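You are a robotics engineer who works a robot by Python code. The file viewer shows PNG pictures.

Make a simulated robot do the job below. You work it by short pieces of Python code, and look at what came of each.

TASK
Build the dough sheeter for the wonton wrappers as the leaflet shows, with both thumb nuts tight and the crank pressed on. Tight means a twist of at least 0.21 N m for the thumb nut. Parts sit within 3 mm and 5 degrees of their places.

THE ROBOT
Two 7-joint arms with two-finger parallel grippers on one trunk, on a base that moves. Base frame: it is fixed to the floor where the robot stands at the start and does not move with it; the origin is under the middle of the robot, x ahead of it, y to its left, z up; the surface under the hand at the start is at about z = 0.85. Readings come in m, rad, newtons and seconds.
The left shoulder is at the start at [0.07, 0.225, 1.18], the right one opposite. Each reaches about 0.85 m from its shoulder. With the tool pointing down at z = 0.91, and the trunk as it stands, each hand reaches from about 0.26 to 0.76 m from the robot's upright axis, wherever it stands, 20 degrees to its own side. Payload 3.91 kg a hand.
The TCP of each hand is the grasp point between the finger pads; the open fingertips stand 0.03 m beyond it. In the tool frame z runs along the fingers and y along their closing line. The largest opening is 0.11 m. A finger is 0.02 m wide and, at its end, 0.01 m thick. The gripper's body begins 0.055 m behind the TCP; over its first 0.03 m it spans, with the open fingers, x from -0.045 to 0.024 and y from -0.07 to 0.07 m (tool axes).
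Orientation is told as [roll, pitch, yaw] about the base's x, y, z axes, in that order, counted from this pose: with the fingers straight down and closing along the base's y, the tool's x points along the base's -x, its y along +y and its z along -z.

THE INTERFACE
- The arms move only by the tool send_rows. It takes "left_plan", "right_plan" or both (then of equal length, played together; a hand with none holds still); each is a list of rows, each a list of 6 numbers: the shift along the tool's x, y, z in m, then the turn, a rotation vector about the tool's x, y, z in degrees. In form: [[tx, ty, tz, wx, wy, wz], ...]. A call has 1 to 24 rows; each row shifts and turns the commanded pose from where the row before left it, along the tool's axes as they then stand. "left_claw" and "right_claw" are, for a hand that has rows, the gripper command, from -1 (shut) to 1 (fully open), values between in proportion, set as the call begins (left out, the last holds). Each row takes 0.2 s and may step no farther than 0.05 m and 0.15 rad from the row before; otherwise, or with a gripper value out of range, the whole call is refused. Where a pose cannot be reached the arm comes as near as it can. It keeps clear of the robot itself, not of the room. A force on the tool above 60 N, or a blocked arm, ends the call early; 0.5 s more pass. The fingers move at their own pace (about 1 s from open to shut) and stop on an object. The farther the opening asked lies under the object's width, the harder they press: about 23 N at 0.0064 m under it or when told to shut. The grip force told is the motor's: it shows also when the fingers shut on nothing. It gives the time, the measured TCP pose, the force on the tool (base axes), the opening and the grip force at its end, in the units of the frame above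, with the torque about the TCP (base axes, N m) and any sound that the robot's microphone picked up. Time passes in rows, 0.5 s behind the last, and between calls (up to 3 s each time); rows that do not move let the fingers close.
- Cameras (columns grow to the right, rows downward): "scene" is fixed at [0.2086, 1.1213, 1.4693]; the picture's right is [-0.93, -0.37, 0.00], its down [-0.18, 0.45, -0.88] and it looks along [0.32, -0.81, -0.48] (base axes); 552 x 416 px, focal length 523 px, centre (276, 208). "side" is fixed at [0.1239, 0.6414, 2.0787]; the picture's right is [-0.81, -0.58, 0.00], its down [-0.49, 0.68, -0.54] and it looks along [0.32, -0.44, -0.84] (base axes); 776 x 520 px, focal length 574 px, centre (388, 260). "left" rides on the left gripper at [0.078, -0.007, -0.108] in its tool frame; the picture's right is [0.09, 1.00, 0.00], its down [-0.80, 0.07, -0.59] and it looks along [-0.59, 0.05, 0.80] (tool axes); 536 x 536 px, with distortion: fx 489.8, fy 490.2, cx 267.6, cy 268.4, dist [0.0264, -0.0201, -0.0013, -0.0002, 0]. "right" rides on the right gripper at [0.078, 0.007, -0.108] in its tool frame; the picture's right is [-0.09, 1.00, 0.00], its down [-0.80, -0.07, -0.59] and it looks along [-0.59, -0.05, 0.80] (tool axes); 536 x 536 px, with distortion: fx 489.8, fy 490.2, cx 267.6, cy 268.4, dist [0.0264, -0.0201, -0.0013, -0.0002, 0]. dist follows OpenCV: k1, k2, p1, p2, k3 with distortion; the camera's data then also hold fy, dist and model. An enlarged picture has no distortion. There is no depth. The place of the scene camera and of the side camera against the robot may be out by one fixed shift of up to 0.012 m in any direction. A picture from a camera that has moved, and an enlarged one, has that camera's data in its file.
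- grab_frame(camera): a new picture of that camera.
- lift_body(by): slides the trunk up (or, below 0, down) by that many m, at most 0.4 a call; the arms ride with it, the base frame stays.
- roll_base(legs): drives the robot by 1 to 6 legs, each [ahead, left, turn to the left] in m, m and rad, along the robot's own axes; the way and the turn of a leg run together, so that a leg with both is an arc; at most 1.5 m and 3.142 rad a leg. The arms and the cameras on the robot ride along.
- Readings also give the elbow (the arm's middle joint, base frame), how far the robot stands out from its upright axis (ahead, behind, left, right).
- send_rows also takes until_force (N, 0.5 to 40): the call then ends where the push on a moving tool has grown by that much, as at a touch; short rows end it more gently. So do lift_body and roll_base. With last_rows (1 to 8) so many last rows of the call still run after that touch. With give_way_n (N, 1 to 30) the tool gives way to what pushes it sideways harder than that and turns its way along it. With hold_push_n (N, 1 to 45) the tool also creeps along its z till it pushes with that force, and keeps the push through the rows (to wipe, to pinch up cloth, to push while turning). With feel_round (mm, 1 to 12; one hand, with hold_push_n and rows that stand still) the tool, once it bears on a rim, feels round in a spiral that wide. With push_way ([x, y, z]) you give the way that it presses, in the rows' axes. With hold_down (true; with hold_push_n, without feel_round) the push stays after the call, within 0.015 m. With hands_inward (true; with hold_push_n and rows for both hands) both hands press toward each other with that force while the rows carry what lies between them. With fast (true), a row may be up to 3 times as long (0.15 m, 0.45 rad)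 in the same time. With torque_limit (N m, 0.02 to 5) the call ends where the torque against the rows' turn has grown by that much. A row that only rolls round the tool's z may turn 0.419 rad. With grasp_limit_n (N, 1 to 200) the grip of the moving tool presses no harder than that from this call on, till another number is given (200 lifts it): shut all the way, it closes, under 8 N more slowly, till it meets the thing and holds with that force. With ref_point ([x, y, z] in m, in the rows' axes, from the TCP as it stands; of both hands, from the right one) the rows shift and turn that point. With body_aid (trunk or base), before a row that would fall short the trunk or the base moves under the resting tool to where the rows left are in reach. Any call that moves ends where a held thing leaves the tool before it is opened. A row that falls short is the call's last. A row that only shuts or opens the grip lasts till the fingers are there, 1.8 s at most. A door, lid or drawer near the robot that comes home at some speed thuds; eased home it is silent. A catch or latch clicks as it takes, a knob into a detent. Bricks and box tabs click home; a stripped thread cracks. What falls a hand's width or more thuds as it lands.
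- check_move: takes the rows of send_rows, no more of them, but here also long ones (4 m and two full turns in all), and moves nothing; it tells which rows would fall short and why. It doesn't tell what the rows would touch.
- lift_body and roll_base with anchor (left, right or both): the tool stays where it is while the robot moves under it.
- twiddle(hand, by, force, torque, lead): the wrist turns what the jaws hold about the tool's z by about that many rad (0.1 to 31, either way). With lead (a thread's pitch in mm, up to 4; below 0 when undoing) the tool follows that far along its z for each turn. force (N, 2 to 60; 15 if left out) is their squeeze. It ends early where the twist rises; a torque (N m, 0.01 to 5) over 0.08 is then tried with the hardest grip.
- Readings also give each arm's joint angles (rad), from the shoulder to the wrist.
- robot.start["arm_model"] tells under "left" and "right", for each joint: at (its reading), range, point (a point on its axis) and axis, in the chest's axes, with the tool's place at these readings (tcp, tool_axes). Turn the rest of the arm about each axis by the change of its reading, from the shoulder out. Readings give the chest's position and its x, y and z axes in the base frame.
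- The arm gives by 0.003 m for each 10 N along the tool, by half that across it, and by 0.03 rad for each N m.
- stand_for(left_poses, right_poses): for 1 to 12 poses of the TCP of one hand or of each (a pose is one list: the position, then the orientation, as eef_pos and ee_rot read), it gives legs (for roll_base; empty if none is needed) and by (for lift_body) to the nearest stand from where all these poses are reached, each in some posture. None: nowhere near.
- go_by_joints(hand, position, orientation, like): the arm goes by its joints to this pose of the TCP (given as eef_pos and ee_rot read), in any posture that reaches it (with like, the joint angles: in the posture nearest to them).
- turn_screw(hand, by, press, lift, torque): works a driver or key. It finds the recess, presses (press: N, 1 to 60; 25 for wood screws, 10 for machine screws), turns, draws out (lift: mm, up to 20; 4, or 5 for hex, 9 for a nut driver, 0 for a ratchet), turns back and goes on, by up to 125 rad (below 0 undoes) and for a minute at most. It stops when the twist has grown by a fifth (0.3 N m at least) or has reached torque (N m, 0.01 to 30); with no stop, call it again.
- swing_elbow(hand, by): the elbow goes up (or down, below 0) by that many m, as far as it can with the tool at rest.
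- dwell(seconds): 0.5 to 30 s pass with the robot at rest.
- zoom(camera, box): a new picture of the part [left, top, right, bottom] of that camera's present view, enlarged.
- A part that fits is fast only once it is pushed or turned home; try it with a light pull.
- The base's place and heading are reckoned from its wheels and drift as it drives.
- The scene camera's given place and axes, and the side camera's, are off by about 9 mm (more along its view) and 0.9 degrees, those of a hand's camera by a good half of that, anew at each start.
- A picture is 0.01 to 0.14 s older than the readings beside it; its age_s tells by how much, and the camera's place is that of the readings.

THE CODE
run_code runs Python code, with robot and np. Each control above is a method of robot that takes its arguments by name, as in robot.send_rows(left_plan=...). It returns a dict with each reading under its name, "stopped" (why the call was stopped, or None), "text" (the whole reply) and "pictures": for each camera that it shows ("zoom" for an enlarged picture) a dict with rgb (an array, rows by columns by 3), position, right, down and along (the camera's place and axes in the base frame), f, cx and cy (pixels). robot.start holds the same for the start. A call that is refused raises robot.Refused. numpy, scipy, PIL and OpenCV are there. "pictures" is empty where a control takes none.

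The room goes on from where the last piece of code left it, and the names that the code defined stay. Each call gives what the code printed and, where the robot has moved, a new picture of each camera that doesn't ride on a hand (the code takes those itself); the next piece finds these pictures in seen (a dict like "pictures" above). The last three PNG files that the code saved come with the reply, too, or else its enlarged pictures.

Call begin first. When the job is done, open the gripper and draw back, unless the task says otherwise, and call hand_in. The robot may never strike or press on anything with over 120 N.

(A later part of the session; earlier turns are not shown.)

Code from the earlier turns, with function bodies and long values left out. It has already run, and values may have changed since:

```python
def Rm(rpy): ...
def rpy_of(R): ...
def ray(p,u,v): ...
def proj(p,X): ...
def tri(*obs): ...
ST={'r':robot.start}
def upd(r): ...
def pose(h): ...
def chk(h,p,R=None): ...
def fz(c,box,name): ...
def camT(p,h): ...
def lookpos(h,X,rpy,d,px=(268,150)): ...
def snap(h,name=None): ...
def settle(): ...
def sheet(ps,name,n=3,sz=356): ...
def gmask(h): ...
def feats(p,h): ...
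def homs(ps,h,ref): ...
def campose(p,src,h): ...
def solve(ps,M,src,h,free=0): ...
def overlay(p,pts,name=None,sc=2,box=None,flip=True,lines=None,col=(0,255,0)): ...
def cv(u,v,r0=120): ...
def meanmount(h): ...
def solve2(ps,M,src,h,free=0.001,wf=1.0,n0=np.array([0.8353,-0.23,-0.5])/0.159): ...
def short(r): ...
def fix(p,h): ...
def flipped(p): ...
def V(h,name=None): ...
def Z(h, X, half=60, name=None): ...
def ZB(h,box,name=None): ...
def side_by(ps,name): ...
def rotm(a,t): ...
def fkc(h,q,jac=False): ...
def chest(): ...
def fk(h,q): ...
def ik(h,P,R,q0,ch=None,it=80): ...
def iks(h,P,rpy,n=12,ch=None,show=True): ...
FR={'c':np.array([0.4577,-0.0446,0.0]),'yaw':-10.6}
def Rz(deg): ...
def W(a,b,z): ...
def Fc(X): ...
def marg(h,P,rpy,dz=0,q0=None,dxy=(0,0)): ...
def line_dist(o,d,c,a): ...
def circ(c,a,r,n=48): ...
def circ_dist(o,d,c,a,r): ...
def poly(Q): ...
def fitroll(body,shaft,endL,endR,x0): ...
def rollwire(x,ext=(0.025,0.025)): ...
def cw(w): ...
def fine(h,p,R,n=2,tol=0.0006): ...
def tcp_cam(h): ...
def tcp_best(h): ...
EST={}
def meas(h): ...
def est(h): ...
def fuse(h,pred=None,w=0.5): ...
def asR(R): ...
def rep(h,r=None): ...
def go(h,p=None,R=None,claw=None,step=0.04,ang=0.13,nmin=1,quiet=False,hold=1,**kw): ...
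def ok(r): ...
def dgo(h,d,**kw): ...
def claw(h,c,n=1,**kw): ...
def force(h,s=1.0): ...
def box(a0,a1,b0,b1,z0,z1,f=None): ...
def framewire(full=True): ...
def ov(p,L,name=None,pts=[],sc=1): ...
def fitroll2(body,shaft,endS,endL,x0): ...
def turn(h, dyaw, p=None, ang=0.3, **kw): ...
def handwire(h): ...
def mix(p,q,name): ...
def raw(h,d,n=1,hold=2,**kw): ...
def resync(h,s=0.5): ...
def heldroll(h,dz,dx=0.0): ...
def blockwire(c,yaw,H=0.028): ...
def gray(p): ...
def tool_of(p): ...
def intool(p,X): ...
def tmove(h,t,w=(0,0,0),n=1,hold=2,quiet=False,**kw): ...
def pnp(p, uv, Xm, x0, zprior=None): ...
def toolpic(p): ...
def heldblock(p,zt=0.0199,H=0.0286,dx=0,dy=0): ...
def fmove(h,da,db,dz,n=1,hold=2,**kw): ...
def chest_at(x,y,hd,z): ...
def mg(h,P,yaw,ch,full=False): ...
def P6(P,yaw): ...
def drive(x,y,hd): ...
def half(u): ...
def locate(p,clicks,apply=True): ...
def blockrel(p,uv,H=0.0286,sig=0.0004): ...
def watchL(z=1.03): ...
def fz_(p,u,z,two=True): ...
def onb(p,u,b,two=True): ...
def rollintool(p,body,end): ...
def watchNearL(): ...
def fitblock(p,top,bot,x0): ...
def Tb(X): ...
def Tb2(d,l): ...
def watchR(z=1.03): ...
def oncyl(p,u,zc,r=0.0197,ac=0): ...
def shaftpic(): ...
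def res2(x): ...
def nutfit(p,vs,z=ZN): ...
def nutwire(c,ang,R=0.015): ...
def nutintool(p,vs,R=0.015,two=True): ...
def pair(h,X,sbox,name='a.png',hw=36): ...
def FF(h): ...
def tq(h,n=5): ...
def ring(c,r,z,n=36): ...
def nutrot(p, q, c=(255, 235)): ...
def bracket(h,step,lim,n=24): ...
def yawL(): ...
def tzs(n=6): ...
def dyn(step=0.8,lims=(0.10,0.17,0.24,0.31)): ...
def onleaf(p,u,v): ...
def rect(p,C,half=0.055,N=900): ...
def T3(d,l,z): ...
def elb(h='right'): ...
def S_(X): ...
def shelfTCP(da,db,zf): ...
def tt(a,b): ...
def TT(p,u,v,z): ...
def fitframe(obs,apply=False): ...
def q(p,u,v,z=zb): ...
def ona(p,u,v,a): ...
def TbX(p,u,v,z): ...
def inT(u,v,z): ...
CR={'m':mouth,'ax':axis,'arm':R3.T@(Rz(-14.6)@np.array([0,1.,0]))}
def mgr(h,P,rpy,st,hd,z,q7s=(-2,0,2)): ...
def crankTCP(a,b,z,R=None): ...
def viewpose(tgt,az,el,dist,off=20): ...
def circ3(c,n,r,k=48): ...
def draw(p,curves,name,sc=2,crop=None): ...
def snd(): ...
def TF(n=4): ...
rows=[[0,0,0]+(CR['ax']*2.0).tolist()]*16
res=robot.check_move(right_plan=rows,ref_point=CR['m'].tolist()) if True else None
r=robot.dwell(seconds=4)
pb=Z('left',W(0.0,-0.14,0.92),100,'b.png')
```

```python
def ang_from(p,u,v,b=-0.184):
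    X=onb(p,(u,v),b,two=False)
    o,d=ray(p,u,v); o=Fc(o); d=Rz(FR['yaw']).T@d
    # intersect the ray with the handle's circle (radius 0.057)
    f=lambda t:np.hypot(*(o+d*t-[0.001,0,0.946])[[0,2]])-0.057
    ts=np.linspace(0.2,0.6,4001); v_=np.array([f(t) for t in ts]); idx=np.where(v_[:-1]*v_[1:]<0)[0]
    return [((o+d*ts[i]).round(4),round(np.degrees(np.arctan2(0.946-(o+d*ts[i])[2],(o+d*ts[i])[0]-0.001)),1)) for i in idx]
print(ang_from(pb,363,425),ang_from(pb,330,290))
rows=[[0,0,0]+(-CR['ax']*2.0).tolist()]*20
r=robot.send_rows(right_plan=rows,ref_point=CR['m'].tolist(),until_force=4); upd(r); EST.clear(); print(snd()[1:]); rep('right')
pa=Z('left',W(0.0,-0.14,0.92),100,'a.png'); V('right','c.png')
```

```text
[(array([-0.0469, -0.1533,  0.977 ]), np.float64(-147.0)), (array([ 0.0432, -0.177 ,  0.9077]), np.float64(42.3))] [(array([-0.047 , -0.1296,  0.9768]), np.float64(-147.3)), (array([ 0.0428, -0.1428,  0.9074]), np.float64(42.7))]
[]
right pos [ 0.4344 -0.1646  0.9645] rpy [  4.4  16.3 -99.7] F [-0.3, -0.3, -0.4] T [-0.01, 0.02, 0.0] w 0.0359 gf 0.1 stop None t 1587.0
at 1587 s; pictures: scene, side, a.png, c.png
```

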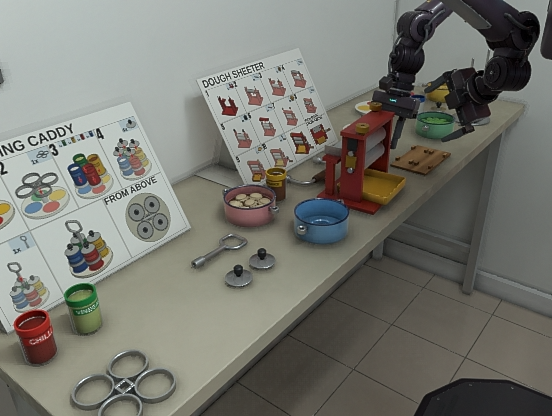

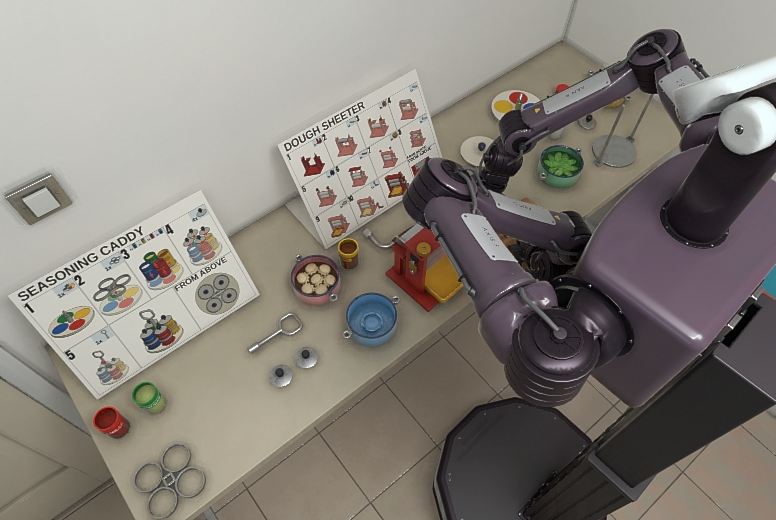

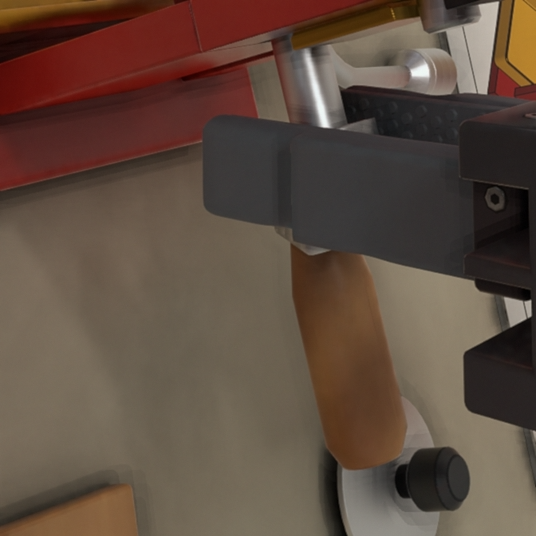

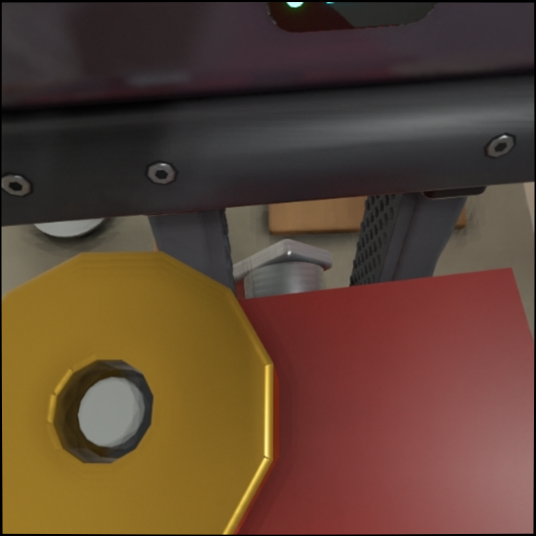

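```python
tmove('right',[0.001,0.0028,0.0003],n=2,until_force=3)
r=robot.send_rows(right_plan=[[0]*6]*7,right_claw=-1,grasp_limit_n=10); upd(r); print(r['right_grip_width'],r['right_grip_force'],r['right_mean force'])
rows=[[0,0,0]+(CR['ax']*2.0).tolist()]*16
r=robot.send_rows(right_plan=rows,ref_point=CR['m'].tolist(),torque_limit=0.25); upd(r); EST.clear(); print(snd()[1:]); rep('right')
r=robot.send_rows(right_plan=[[0]*6]*5,right_claw=cw(0.036),grasp_limit_n=200); upd(r)
pa=Z('left',W(0.0,-0.14,0.91),100,'a.png'); pv=V('right','c.png')
```

```text
right pos [ 0.4375 -0.1633  0.9648] rpy [  4.4  16.4 -99.7] F [-0.09, 0.35, -0.28] T [-0.01, -0.01, 0.03] w 0.0359 gf 0.0 stop None t 1588.0
0.0251 9.2 [-1.18, 0.08, -0.09]
[]
right pos [ 0.4472 -0.1654  0.9622] rpy [ -29.    14.7 -108.6] F [-5.3, 0.6, 1.5] T [0.04, 0.1, 0.0] w 0.025 gf 8.6 stop None t 1593.9
at 1597 s; pictures: scene, side, a.png, c.png
```

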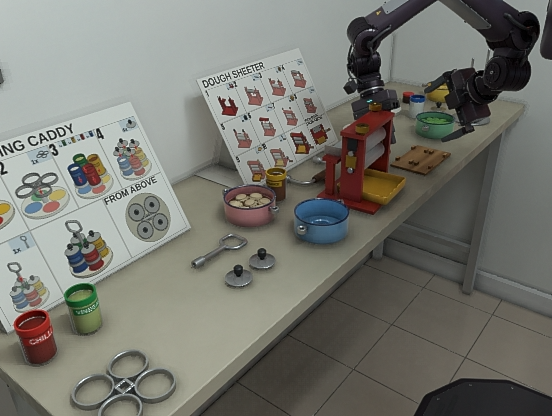

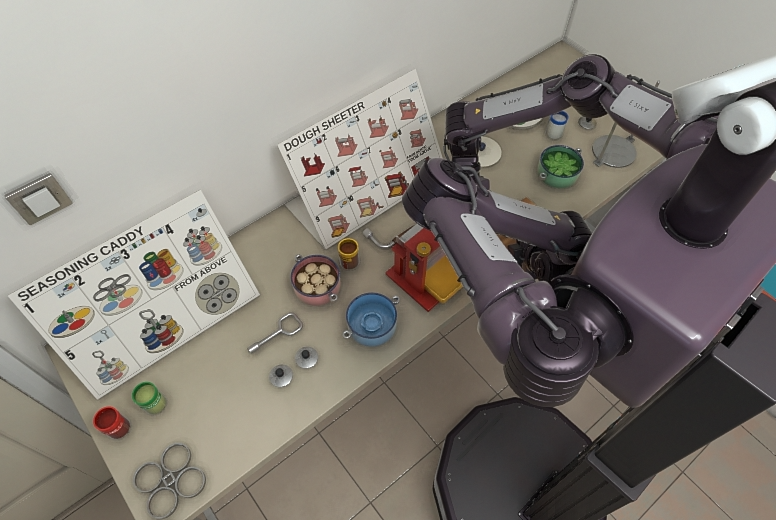

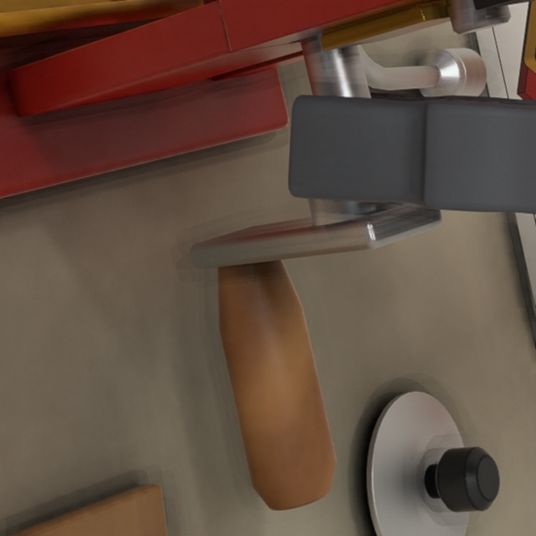

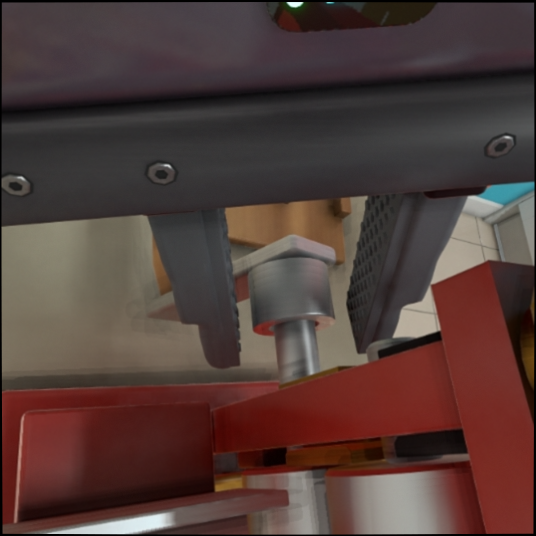

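```python
a1=ang_from(pa,287,460); a2=ang_from(pa,262,325); print(a1,a2)
cur=np.mean([a1[-1][1],a2[-1][1]]); rem=90-cur; print(cur,rem)
rows=[[0,0,0]+(-CR['ax']*2.0).tolist()]*10
r=robot.send_rows(right_plan=rows,ref_point=CR['m'].tolist(),until_force=4); upd(r); EST.clear(); rep('right')
pv=ZB('right',[200,220,400,400],'c.png')
```

```text
[(array([-0.0549, -0.1554,  0.9574]), np.float64(-168.5)), (array([ 0.0179, -0.1762,  0.8916]), np.float64(72.8))] [(array([-0.0548, -0.1317,  0.9582]), np.float64(-167.7)), (array([ 0.0189, -0.1437,  0.892 ]), np.float64(71.7))]
72.25 17.75
right pos [ 0.4433 -0.1646  0.9647] rpy [  -8.1   16.1 -103.3] F [0.0, 0.0, 0.3] T [0.02, 0.01, 0.0] w 0.0361 gf 0.1 stop None t 1600.4
at 1600 s; pictures: scene, side, c.png
```

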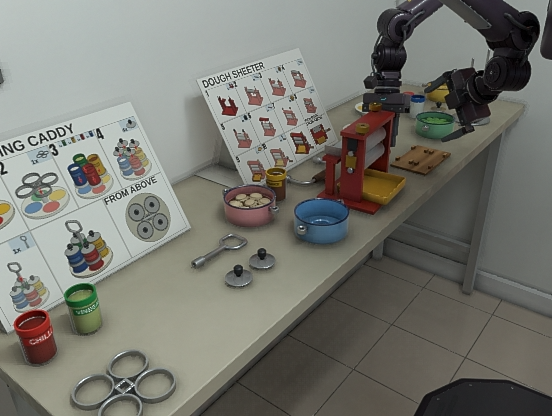

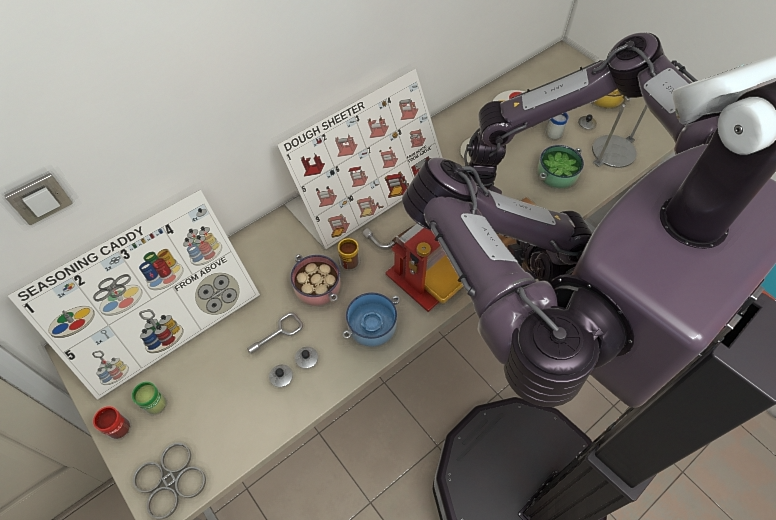

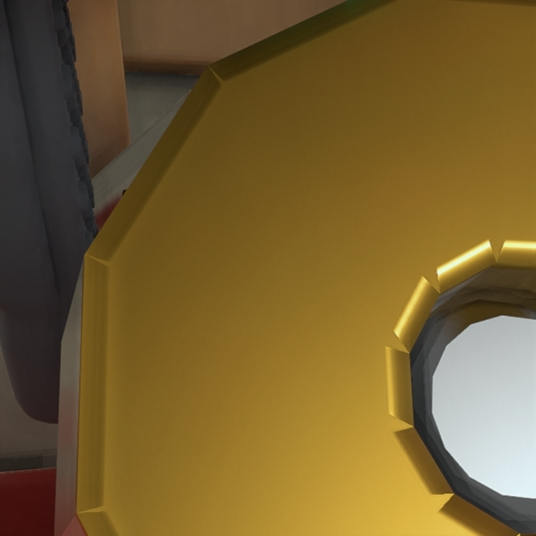

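```python
tmove('right',[0,-0.001,0],n=1)
r=robot.send_rows(right_plan=[[0]*6]*7,right_claw=-1,grasp_limit_n=10); upd(r); print(r['right_grip_width'],r['right_grip_force'],r['right_mean force'])
rows=[[0,0,0]+(CR['ax']*1.55).tolist()]*12
r=robot.send_rows(right_plan=rows,ref_point=CR['m'].tolist(),torque_limit=0.25); upd(r); EST.clear(); print(snd()[1:]); rep('right')
r=robot.send_rows(right_plan=[[0]*6]*5,right_claw=cw(0.040),grasp_limit_n=200); upd(r)
pa=Z('left',W(0.0,-0.14,0.91),100,'a.png'); pv=V('right','c.png')
```

```text
right pos [ 0.442  -0.1642  0.965 ] rpy [  -8.1   16.1 -103.2] F [-0.23, 0.27, 0.03] T [-0.01, 0.01, -0.02] w 0.0361 gf 0.1 stop None t 1601.1
0.0257 9.3 [1.27, -0.6, -0.15]
[]
right pos [ 0.4475 -0.1659  0.9626] rpy [ -27.4   14.6 -108.2] F [-4.4, -2.4, 1.6] T [-0.02, 0.07, 0.05] w 0.0257 gf 9.1 stop None t 1606.2
at 1609 s; pictures: scene, side, a.png, c.png
```

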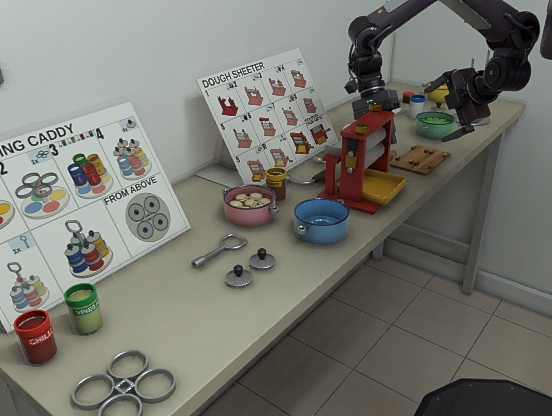

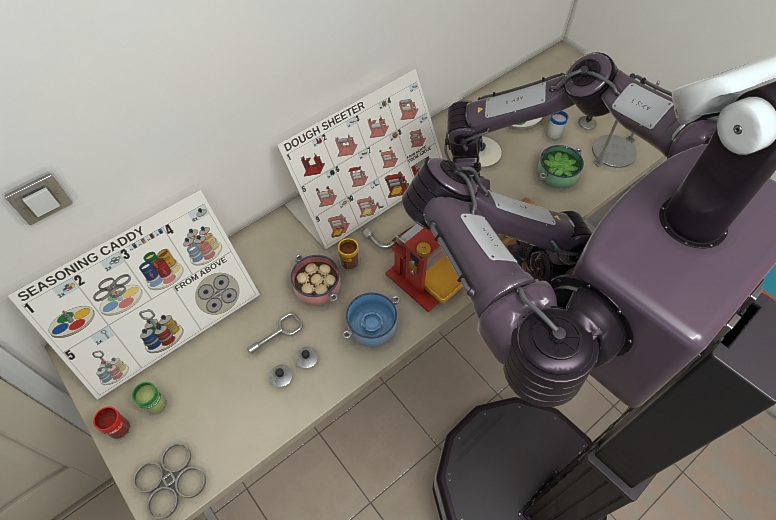

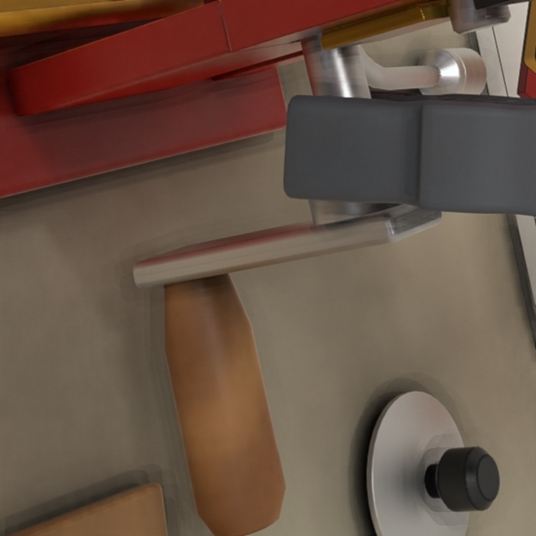

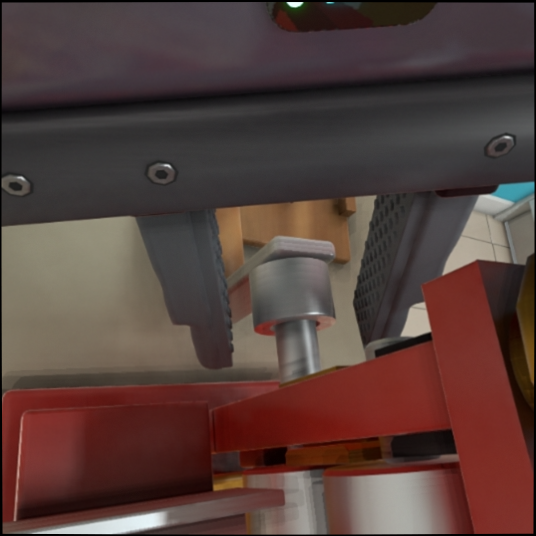

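```python
print(rep('right')); print(rep('left'))
r=tmove('right',[0,0,-0.05],n=8,until_force=3)
print(rep('right'))
print(ST['r']['text'][:1500])
```

```text
right pos [ 0.4475 -0.1659  0.9626] rpy [ -27.4   14.6 -108.2] F [-0.11, -0.22, 0.03] T [0.01, -0.01, -0.01] w 0.0407 gf 0.1 stop None t 1608.8
None
left pos [ 0.301  -0.1018  1.0639] rpy [-51.7  -0.   49.3] F [0.19, 0.04, -0.12] T [-0.03, -0.01, 0.02] w 0.1099 gf 0.1 stop None t 1608.8
None
right pos [ 0.4661 -0.1833  1.0057] rpy [ -27.5   14.7 -108.2] F [0.29, -0.19, 0.15] T [-0.01, 0.0, -0.01] w 0.0407 gf 0.0 stop None t 1611.4
right pos [ 0.4661 -0.1833  1.0057] rpy [ -27.5   14.7 -108.2] F [0.29, -0.19, 0.15] T [-0.01, 0.0, -0.01] w 0.0407 gf 0.0 stop None t 1611.4
None
time: 1611.4
left_eef_pos: [0.3011, -0.102, 1.0648]
left_ee_rot: [-0.901, 0.001, 0.861]
left_force: [0.5, 0.4, -0.1]
left_mean force: [-0.42, -0.04, -0.12]
left_wrist_torque: [0.02, 0.0, 0.0]
left_grip_width: 0.1099
left_grip_force: 0.0
left_joint angles: [1.522, -0.29, -2.171, 1.92, -1.175, -1.138, -1.388]
left_elbow: [0.3726, 0.1417, 1.4054]
right_eef_pos: [0.4667, -0.1826, 1.0055]
right_ee_rot: [-0.478, 0.255, -1.889]
right_force: [0.1, 0.3, 0.2]
right_mean force: [0.29, -0.19, 0.15]
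right_wrist_torque: [-0.01, 0.0, -0.01]
right_grip_width: 0.0407
right_grip_force: 0.0
right_joint angles: [1.492, 0.295, -2.257, 0.908, -1.127, 0.86, -2.447]
right_elbow: [0.296, -0.2749, 1.3923]
right joints allow a turn about the tool's z of: [5.76, -0.873]
trunk travel left (down, up): [-0.922, 0.018]
robot x, y, heading: [0.0033, 0.088, -0.197]
stands out: [0.653, 0.265, 0.292, 0.379]
chest position: [0.007, 0.0854, 1.4275]
chest axes: [[0.98, -0.199, -0.0044], [0.199, 0.98, 0.0013], [0.004, -0.0021, 1.0]]
at 1611 s; pictures: scene, side
```

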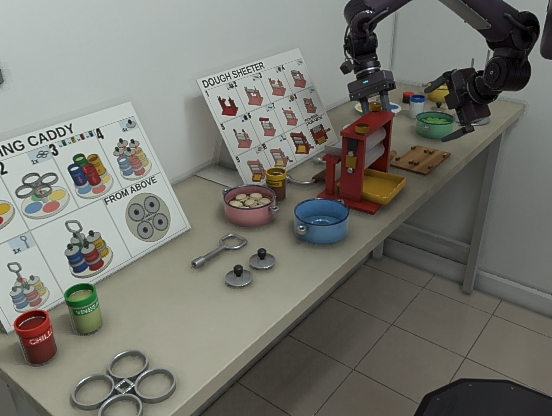

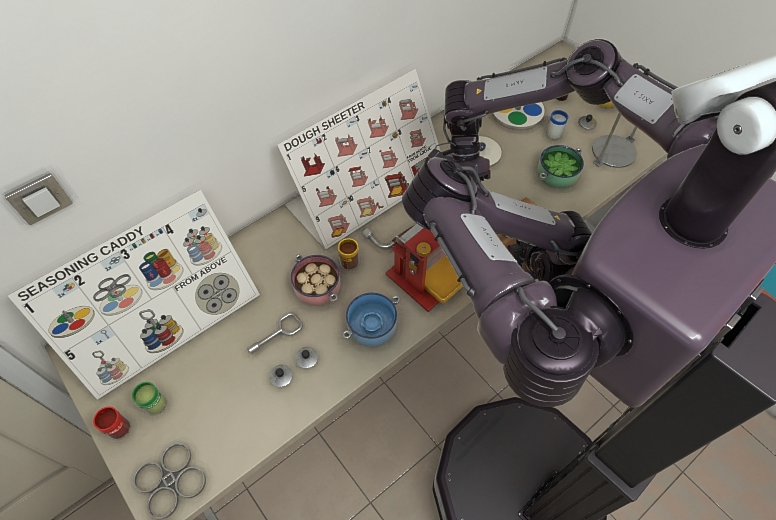

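```python
r=tmove('right',[0,0,-0.04],n=5,until_force=3)
print(Fc(pose('right')[0]))
pl=V('left','l1.png'); pr=V('right','r1.png')
import inspect
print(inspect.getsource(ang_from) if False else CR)
```

```text
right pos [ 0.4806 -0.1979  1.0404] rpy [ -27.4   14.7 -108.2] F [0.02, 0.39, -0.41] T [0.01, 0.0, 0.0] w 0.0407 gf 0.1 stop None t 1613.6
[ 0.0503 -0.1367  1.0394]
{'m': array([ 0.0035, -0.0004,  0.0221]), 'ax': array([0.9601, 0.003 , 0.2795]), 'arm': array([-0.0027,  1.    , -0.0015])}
at 1614 s; pictures: scene, side, l1.png, r1.png
```

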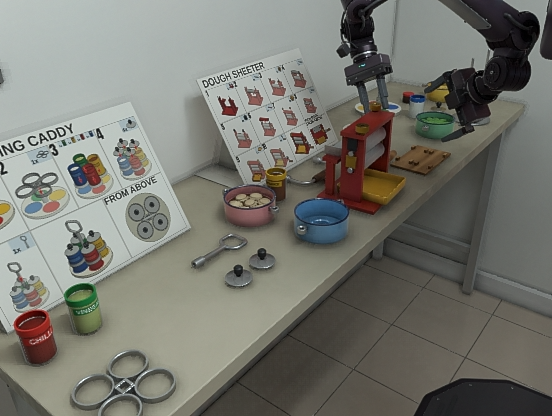

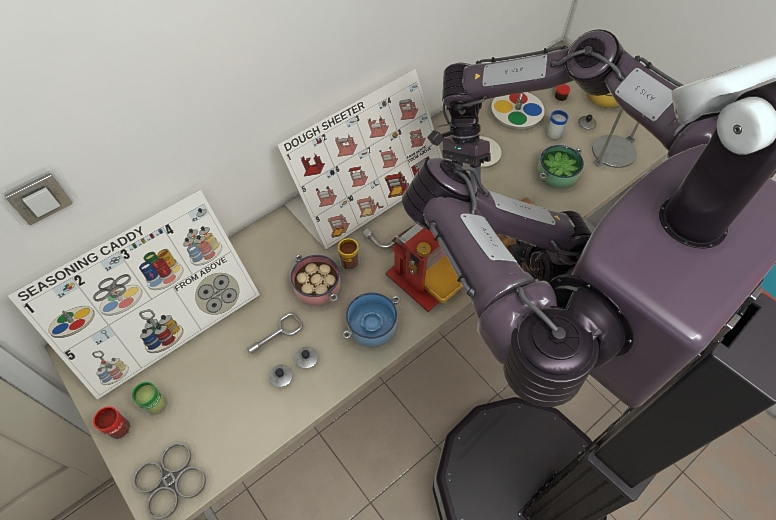

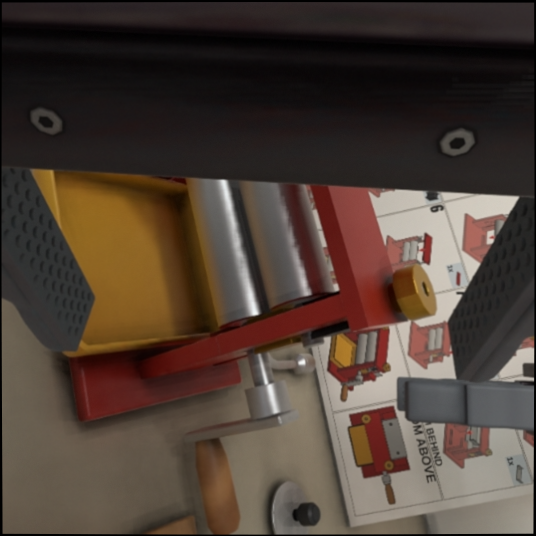

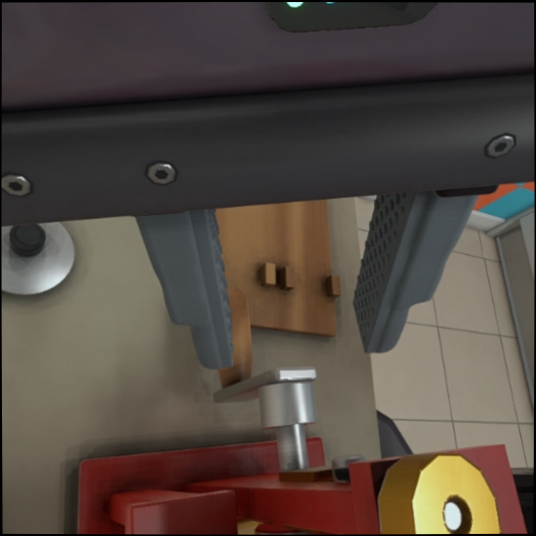

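```python
zl=ZB('left',[160,330,360,530],'zl.png'); zr=ZB('right',[180,280,360,460],'zr.png')
import cv2
print(zl['rgb'].shape, zr['rgb'].shape)
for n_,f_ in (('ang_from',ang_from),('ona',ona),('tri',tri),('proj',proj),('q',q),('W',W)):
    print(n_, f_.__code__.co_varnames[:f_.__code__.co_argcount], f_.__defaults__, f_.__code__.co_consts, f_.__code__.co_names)
```

```text
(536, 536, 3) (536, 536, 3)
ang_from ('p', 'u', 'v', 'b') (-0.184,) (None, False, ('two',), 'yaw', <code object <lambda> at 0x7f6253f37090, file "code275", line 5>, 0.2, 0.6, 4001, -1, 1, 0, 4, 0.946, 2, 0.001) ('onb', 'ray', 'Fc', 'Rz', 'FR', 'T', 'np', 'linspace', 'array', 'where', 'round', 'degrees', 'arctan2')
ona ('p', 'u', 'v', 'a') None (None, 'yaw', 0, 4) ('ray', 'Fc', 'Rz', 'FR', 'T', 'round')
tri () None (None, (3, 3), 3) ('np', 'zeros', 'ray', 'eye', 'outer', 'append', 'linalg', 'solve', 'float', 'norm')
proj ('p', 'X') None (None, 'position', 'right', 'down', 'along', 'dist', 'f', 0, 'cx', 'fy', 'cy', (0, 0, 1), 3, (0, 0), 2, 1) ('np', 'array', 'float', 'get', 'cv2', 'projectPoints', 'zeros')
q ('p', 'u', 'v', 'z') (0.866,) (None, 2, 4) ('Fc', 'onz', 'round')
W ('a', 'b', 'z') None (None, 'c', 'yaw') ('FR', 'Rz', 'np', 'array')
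at 1614 s; pictures: zl.png, zr.png
```

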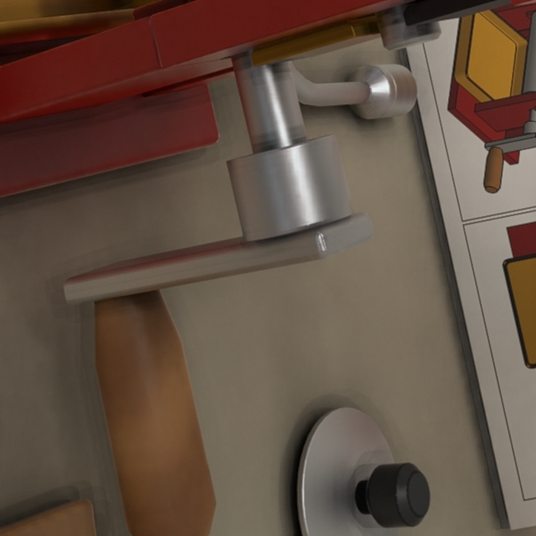

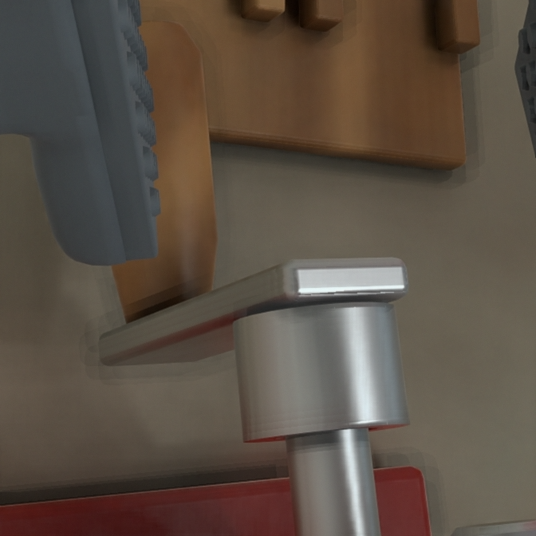

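```python
for b in (-0.122,-0.126):
    print(b,'right edge top',onb(zr,288,262,b),'bottom',onb(zr,100,338,b))
    print(b,'left edge top',onb(zl,324,256,b),'bottom',onb(zl,66,302,b))
    print('  right top other', onb(zr,405,260,b))
print(ang_from(zl,128,297,-0.127)); print(ang_from(zl,165,470,-0.16)); print(ang_from(zr,160,305,-0.127))
```

```text
Traceback (most recent call last):
  File "code282", line 2, in <module>
    print(b,'right edge top',onb(zr,288,262,b),'bottom',onb(zr,100,338,b))
                             ~~~^^^^^^^^^^^^^^
  File "code81", line 5, in onb
    u=half(u) if two else u; o,d=ray(p,*u); o=Fc(o); d=Rz(FR['yaw']).T@d; return o+d*(b-o[1])/d[1]
      ~~~~^^^
  File "code77", line 3, in half
    def half(u): return ((u[0]+0.5)/2-0.5,(u[1]+0.5)/2-0.5)
                          ~^^^
TypeError: 'int' object is not subscriptable
at 1614 s; pictures: none, as the robot has not moved
```

```python
def ob(p,u,v,b): return np.round(onb(p,(u,v),b,two=False),4)
for b in (-0.122,-0.126):
    t_,b_=ob(zr,288,262,b),ob(zr,100,338,b); print(b,'right edge top',t_,'bottom',b_, np.degrees(np.arctan2(t_[2]-b_[2],b_[0]-t_[0])))
    t_,b_=ob(zl,324,256,b),ob(zl,66,302,b); print(b,'left edge top',t_,'bottom',b_, np.degrees(np.arctan2(t_[2]-b_[2],b_[0]-t_[0])))
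    print('  right top other', ob(zr,405,260,b))
print(ang_from(zl,128,297,-0.127)); print(ang_from(zl,165,470,-0.16)); print(ang_from(zr,160,305,-0.127))
print(Fc(zl['position']),Fc(zr['position']))
```

```text
-0.122 right edge top [ 0.0306 -0.122   0.9918] bottom [ 0.0288 -0.122   0.9228] 91.49433359126654
-0.122 left edge top [-0.0457 -0.122   0.9855] bottom [-0.0423 -0.122   0.9144] 87.2622030497799
  right top other [ 0.0133 -0.122   0.9918]
-0.126 right edge top [ 0.0176 -0.126   0.9684] bottom [ 0.0155 -0.126   0.8893] 91.52076966114376
-0.126 left edge top [-0.0089 -0.126   0.9588] bottom [-0.0049 -0.126   0.8748] 87.27368900609373
  right top other [-0.0022 -0.126   0.9684]
[(array([-0.056 , -0.1217,  0.9457]), np.float64(179.7)), (array([ 0.0023, -0.1283,  0.8891]), np.float64(88.7))]
[(array([-0.0561, -0.1532,  0.9461]), np.float64(-179.9)), (array([ 0.0028, -0.1695,  0.8891]), np.float64(88.2))]
[(array([ 0.0027, -0.1318,  0.8891]), np.float64(88.3))]
[-0.248  -0.1     1.1321] [ 0.1194 -0.0946  1.1521]
at 1614 s; pictures: none, as the robot has not moved
```

```python
fmove('right',0,-0.05,0.06,n=6)
claw('right',1,3)
pL,RL=pose('left')[:2]
print(Fc(pL))
tgt=W(-0.15,0.0,1.08)
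print(chk('left',tgt,RL))
```

```text
right pos [ 0.4705 -0.247   1.1001] rpy [ -27.5   14.7 -108.2] F [-0.07, -0.06, 0.07] T [0.03, 0.02, -0.02] w 0.0407 gf 0.0 stop None t 1616.0
right pos [ 0.4703 -0.2471  1.0995] rpy [ -27.2   14.9 -108. ] F [-0.06, -0.1, 0.02] T [-0.01, -0.03, -0.02] w 0.1093 gf 0.0 stop None t 1617.8
[-0.1448 -0.0762  1.0648]
every row is in reach
{'stopped': None, 'text': 'every row is in reach', 'every row is in reach': '', 'pictures': {}}
at 1618 s; pictures: scene, side
```

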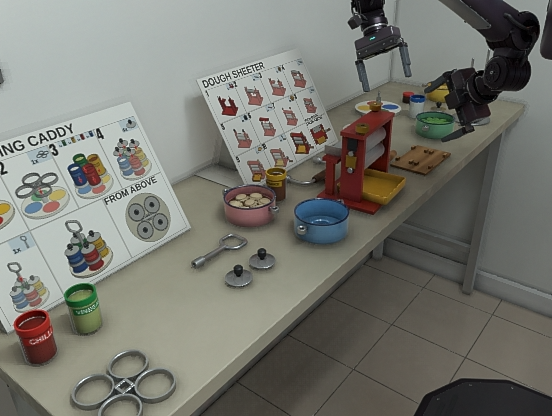

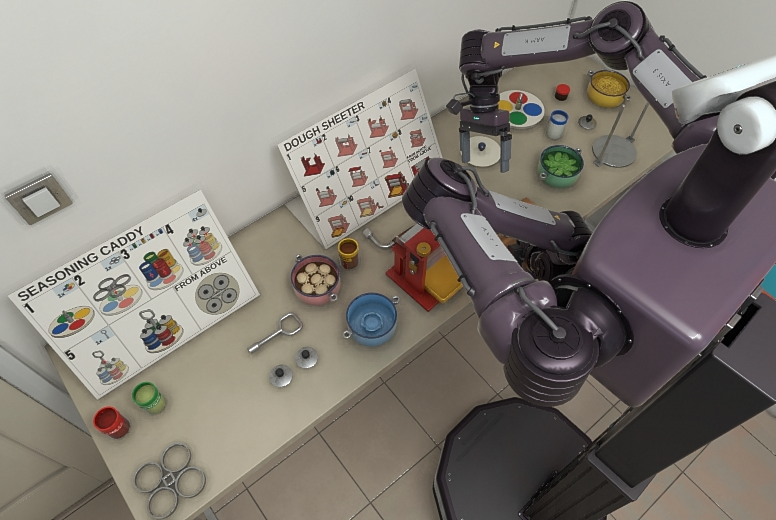

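```python
go('left',W(-0.15,0.03,1.08),RL,until_force=5)
pl=V('left','l1.png')
pr=V('right','r1.png')
```

```text
left pos [0.3152 0.0023 1.0801] rpy [-51.7   0.1  49.3] F [-0.4, 0.7, -0.2] T [-0.01, 0.0, -0.01] w 0.1099 gf 0.1 stop None t 1623.1
at 1623 s; pictures: scene, side, l1.png, r1.png
```

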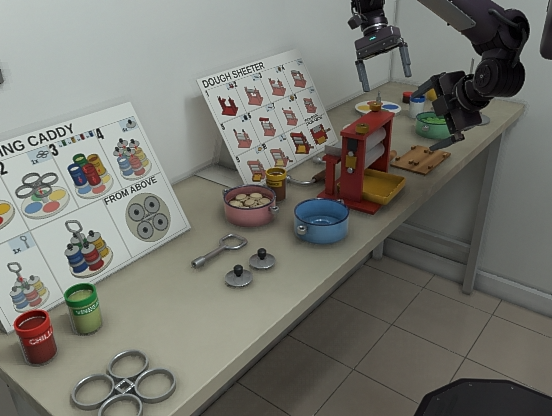

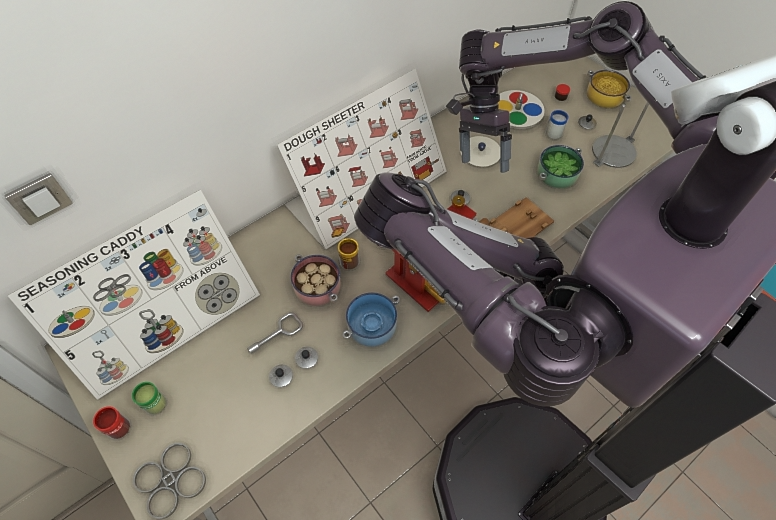

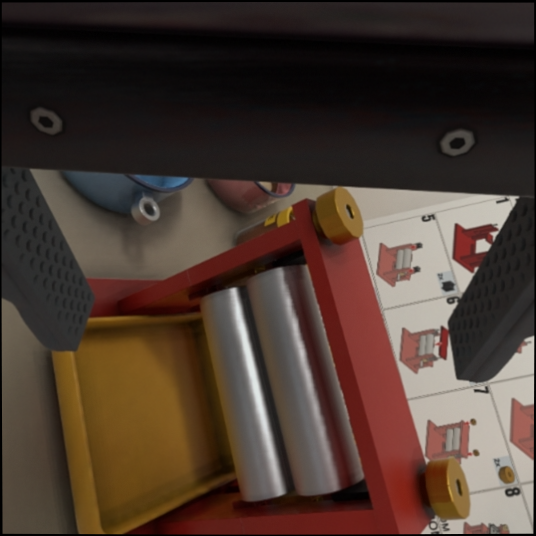

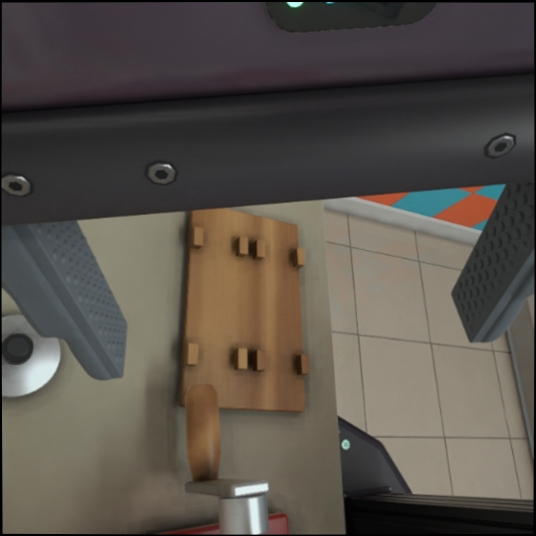

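```python
tgt=W(-0.13,0.27,1.12)
c=chk('left',tgt,RL)
if 'every row is in reach' in c['text']:
    go('left',tgt,RL,until_force=5)
print(ST['r'].get('left_elbow'))
```

```text
left hand would fall short: row 2, 3, 4 (row 2: the arm would meet the robot's body; short by 0.057 m and 0.0 rad; another posture of the arm reaches the last pose; with body_aid the robot looks for a place from which the rows are in reach)
[0.4044, 0.2156, 1.4167]
at 1623 s; pictures: scene, side
```

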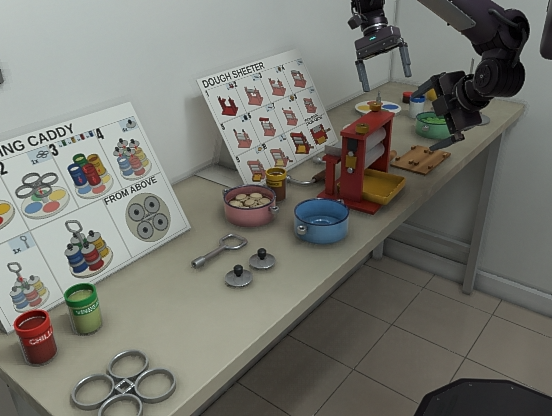

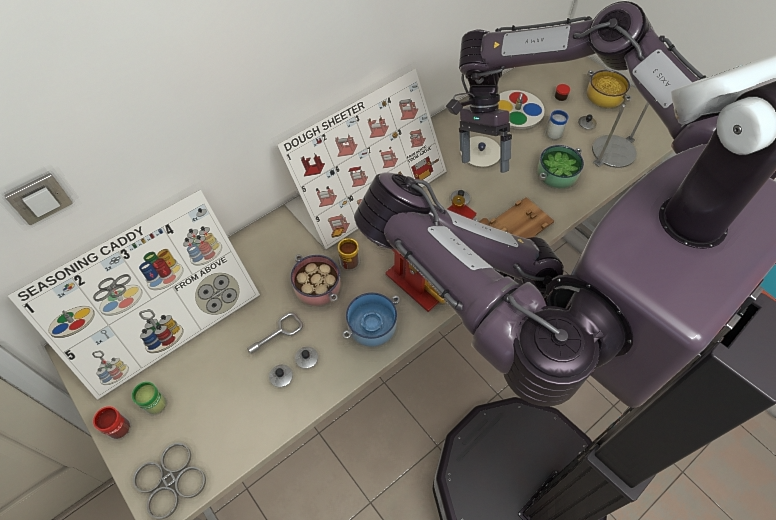

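```python
for t_,rp in [(W(-0.12,0.08,1.12),(-20,0,30)),(W(-0.12,0.12,1.12),(0,0,20)),(W(-0.10,0.22,1.13),(0,0,20)),(W(-0.10,0.25,1.13),(0,0,0))]:
    print(np.round(t_,3),rp); chk('left',t_,Rm(np.radians(rp)))
```

```text
[0.355 0.047 1.12 ] (-20, 0, 30)
every row is in reach
[0.362 0.086 1.12 ] (0, 0, 20)
every row is in reach
[0.401 0.18  1.13 ] (0, 0, 20)
every row is in reach
[0.406 0.21  1.13 ] (0, 0, 0)
left hand would fall short: row 5 (row 5: joint 3, 7 at its end (1 is at the shoulder); short by 0.03 m and 0.157 rad; another posture of the arm reaches the last pose; with body_aid the robot looks for a place from which the rows are in reach)
at 1623 s; pictures: scene, side
```

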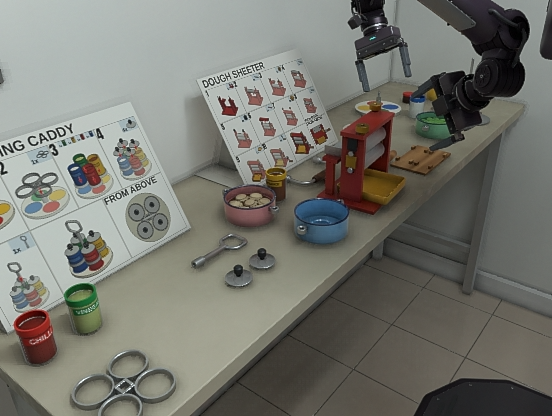

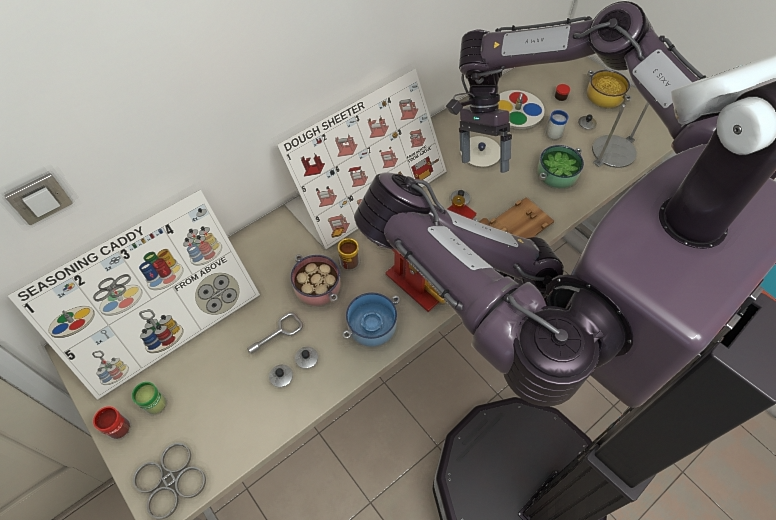

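```python
go('left',W(-0.12,0.12,1.12),(0,0,20),until_force=5)
c=chk('left',W(-0.10,0.22,1.13),Rm(np.radians((0,0,20))))
if 'every row is in reach' in c['text']:
    go('left',W(-0.10,0.22,1.13),(0,0,20),until_force=5)
a_=ZB('scene',[300,95,450,225],'zs.png'); b_=ZB('side',[370,170,540,320],'zd.png')
```

```text
left pos [0.3621 0.0864 1.1202] rpy [-0.1 -0.1 20. ] F [-0.7, 0.1, 1.1] T [0.02, 0.03, 0.03] w 0.1099 gf 0.2 stop None t 1628.5
every row is in reach
left pos [0.4013 0.1806 1.1299] rpy [-0.2 -0.1 20. ] F [0.3, -0.7, -0.2] T [0.0, -0.01, -0.01] w 0.1099 gf 0.0 stop None t 1633.7
Traceback (most recent call last):
  File "code288", line 5, in <module>
    a_=ZB('scene',[300,95,450,225],'zs.png'); b_=ZB('side',[370,170,540,320],'zd.png')
  File "code22", line 4, in ZB
    p=flipped(fix(robot.zoom(camera=h,box=[536-int(r_),536-int(b),536-int(l),536-int(t)])['pictures']['zoom'],h))
                  ~~~~~~~~~~^^^^^^^^^^^^^^^^^^^^^^^^^^^^^^^^^^^^^^^^^^^^^^^^^^^^^^^^^^^^^
Refused: 441 is not a number from 0 to 416
at 1634 s; pictures: scene, side
```

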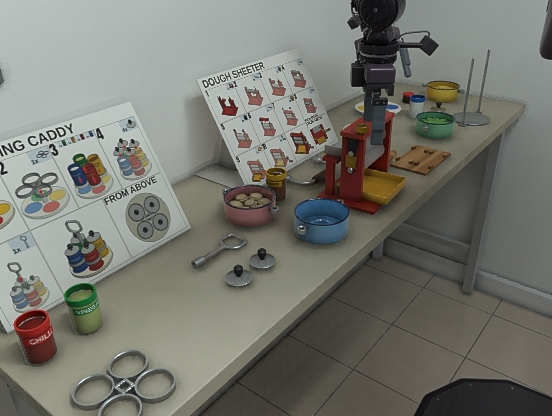

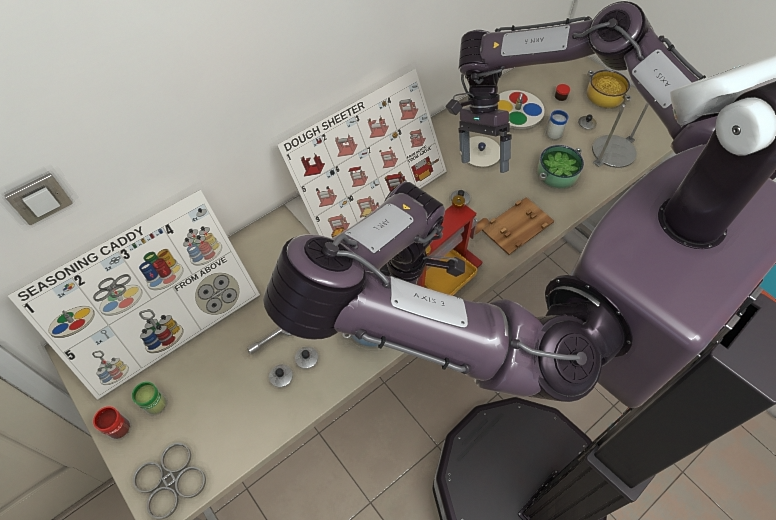

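```python
for t_,rp in [(W(-0.16,0.42,1.13),(0,0,55)),(W(-0.10,0.42,1.13),(0,0,55)),(W(-0.10,0.38,1.13),(0,0,45))]:
    c=chk('left',t_,Rm(np.radians(rp)))
    if 'every row is in reach' in c['text']:
        go('left',t_,rp,until_force=5); break
from PIL import Image
for cm,bx,nm in (('scene',[300,90,450,225],'zs.png'),('side',[370,160,540,320],'zd.png')):
    p_=robot.zoom(camera=cm,box=bx)['pictures']['zoom']; Image.fromarray(p_['rgb']).save(nm)
```

```text
left hand would fall short: row 3 (row 3: joint 5 at its end (1 is at the shoulder); short by 0.02 m and 0.052 rad; another posture of the arm reaches the last pose; with body_aid the robot looks for a place from which the rows are in reach)
every row is in reach
left pos [0.4395 0.3792 1.1265] rpy [ 0.2  0.  54.8] F [-0.4, 0.7, 0.8] T [-0.04, 0.01, 0.02] w 0.1099 gf 0.1 stop None t 1642.9
at 1643 s; pictures: scene, side, zs.png, zd.png
```

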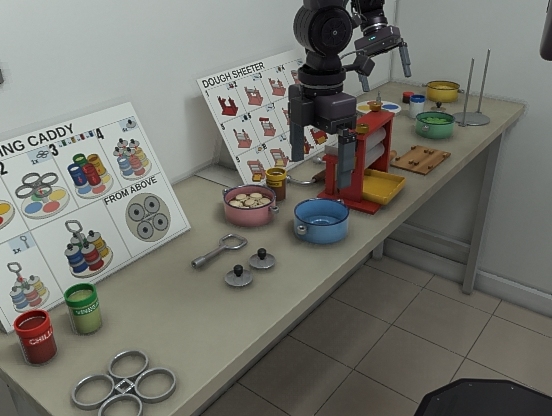

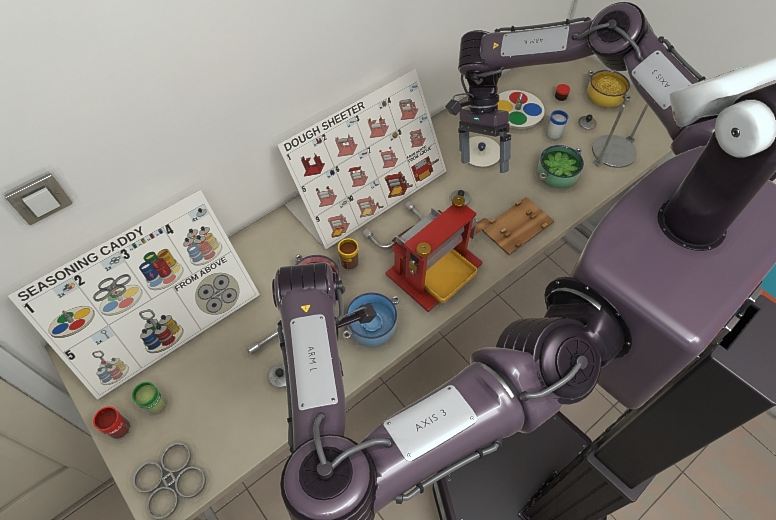

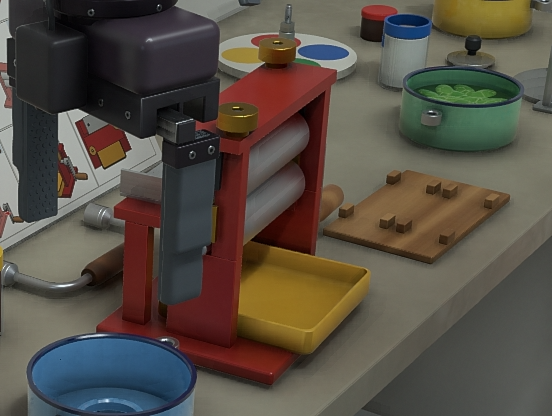

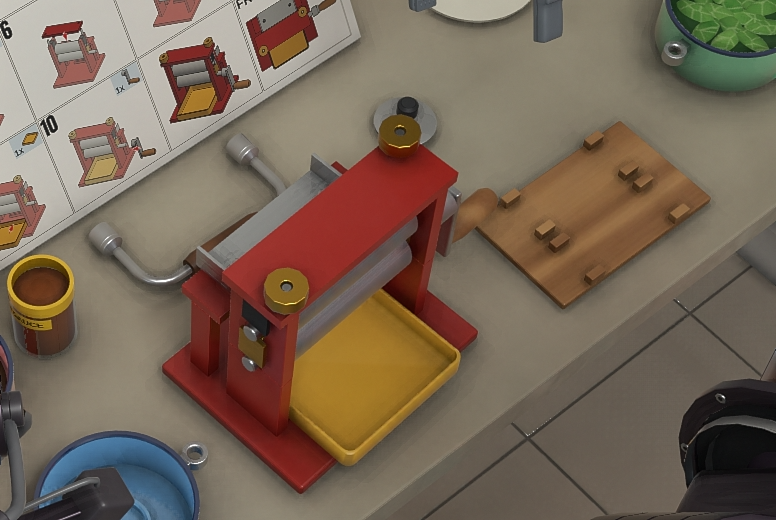

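```python
p_=robot.zoom(camera='side',box=[350,140,450,225])['pictures']['zoom']; Image.fromarray(p_['rgb']).save('leaf.png')
s0=robot.start['pictures']['side']['rgb']; s1=robot.grab_frame(camera='side')['pictures']['side']['rgb']
Image.fromarray(np.vstack([s0,s1])).save('cmp.png')
s0=robot.start['pictures']['scene']['rgb']; s1=robot.grab_frame(camera='scene')['pictures']['scene']['rgb']
Image.fromarray(np.vstack([s0,s1])).save('cmp2.png')
```

```text
at 1643 s; pictures: leaf.png, cmp.png, cmp2.png
```

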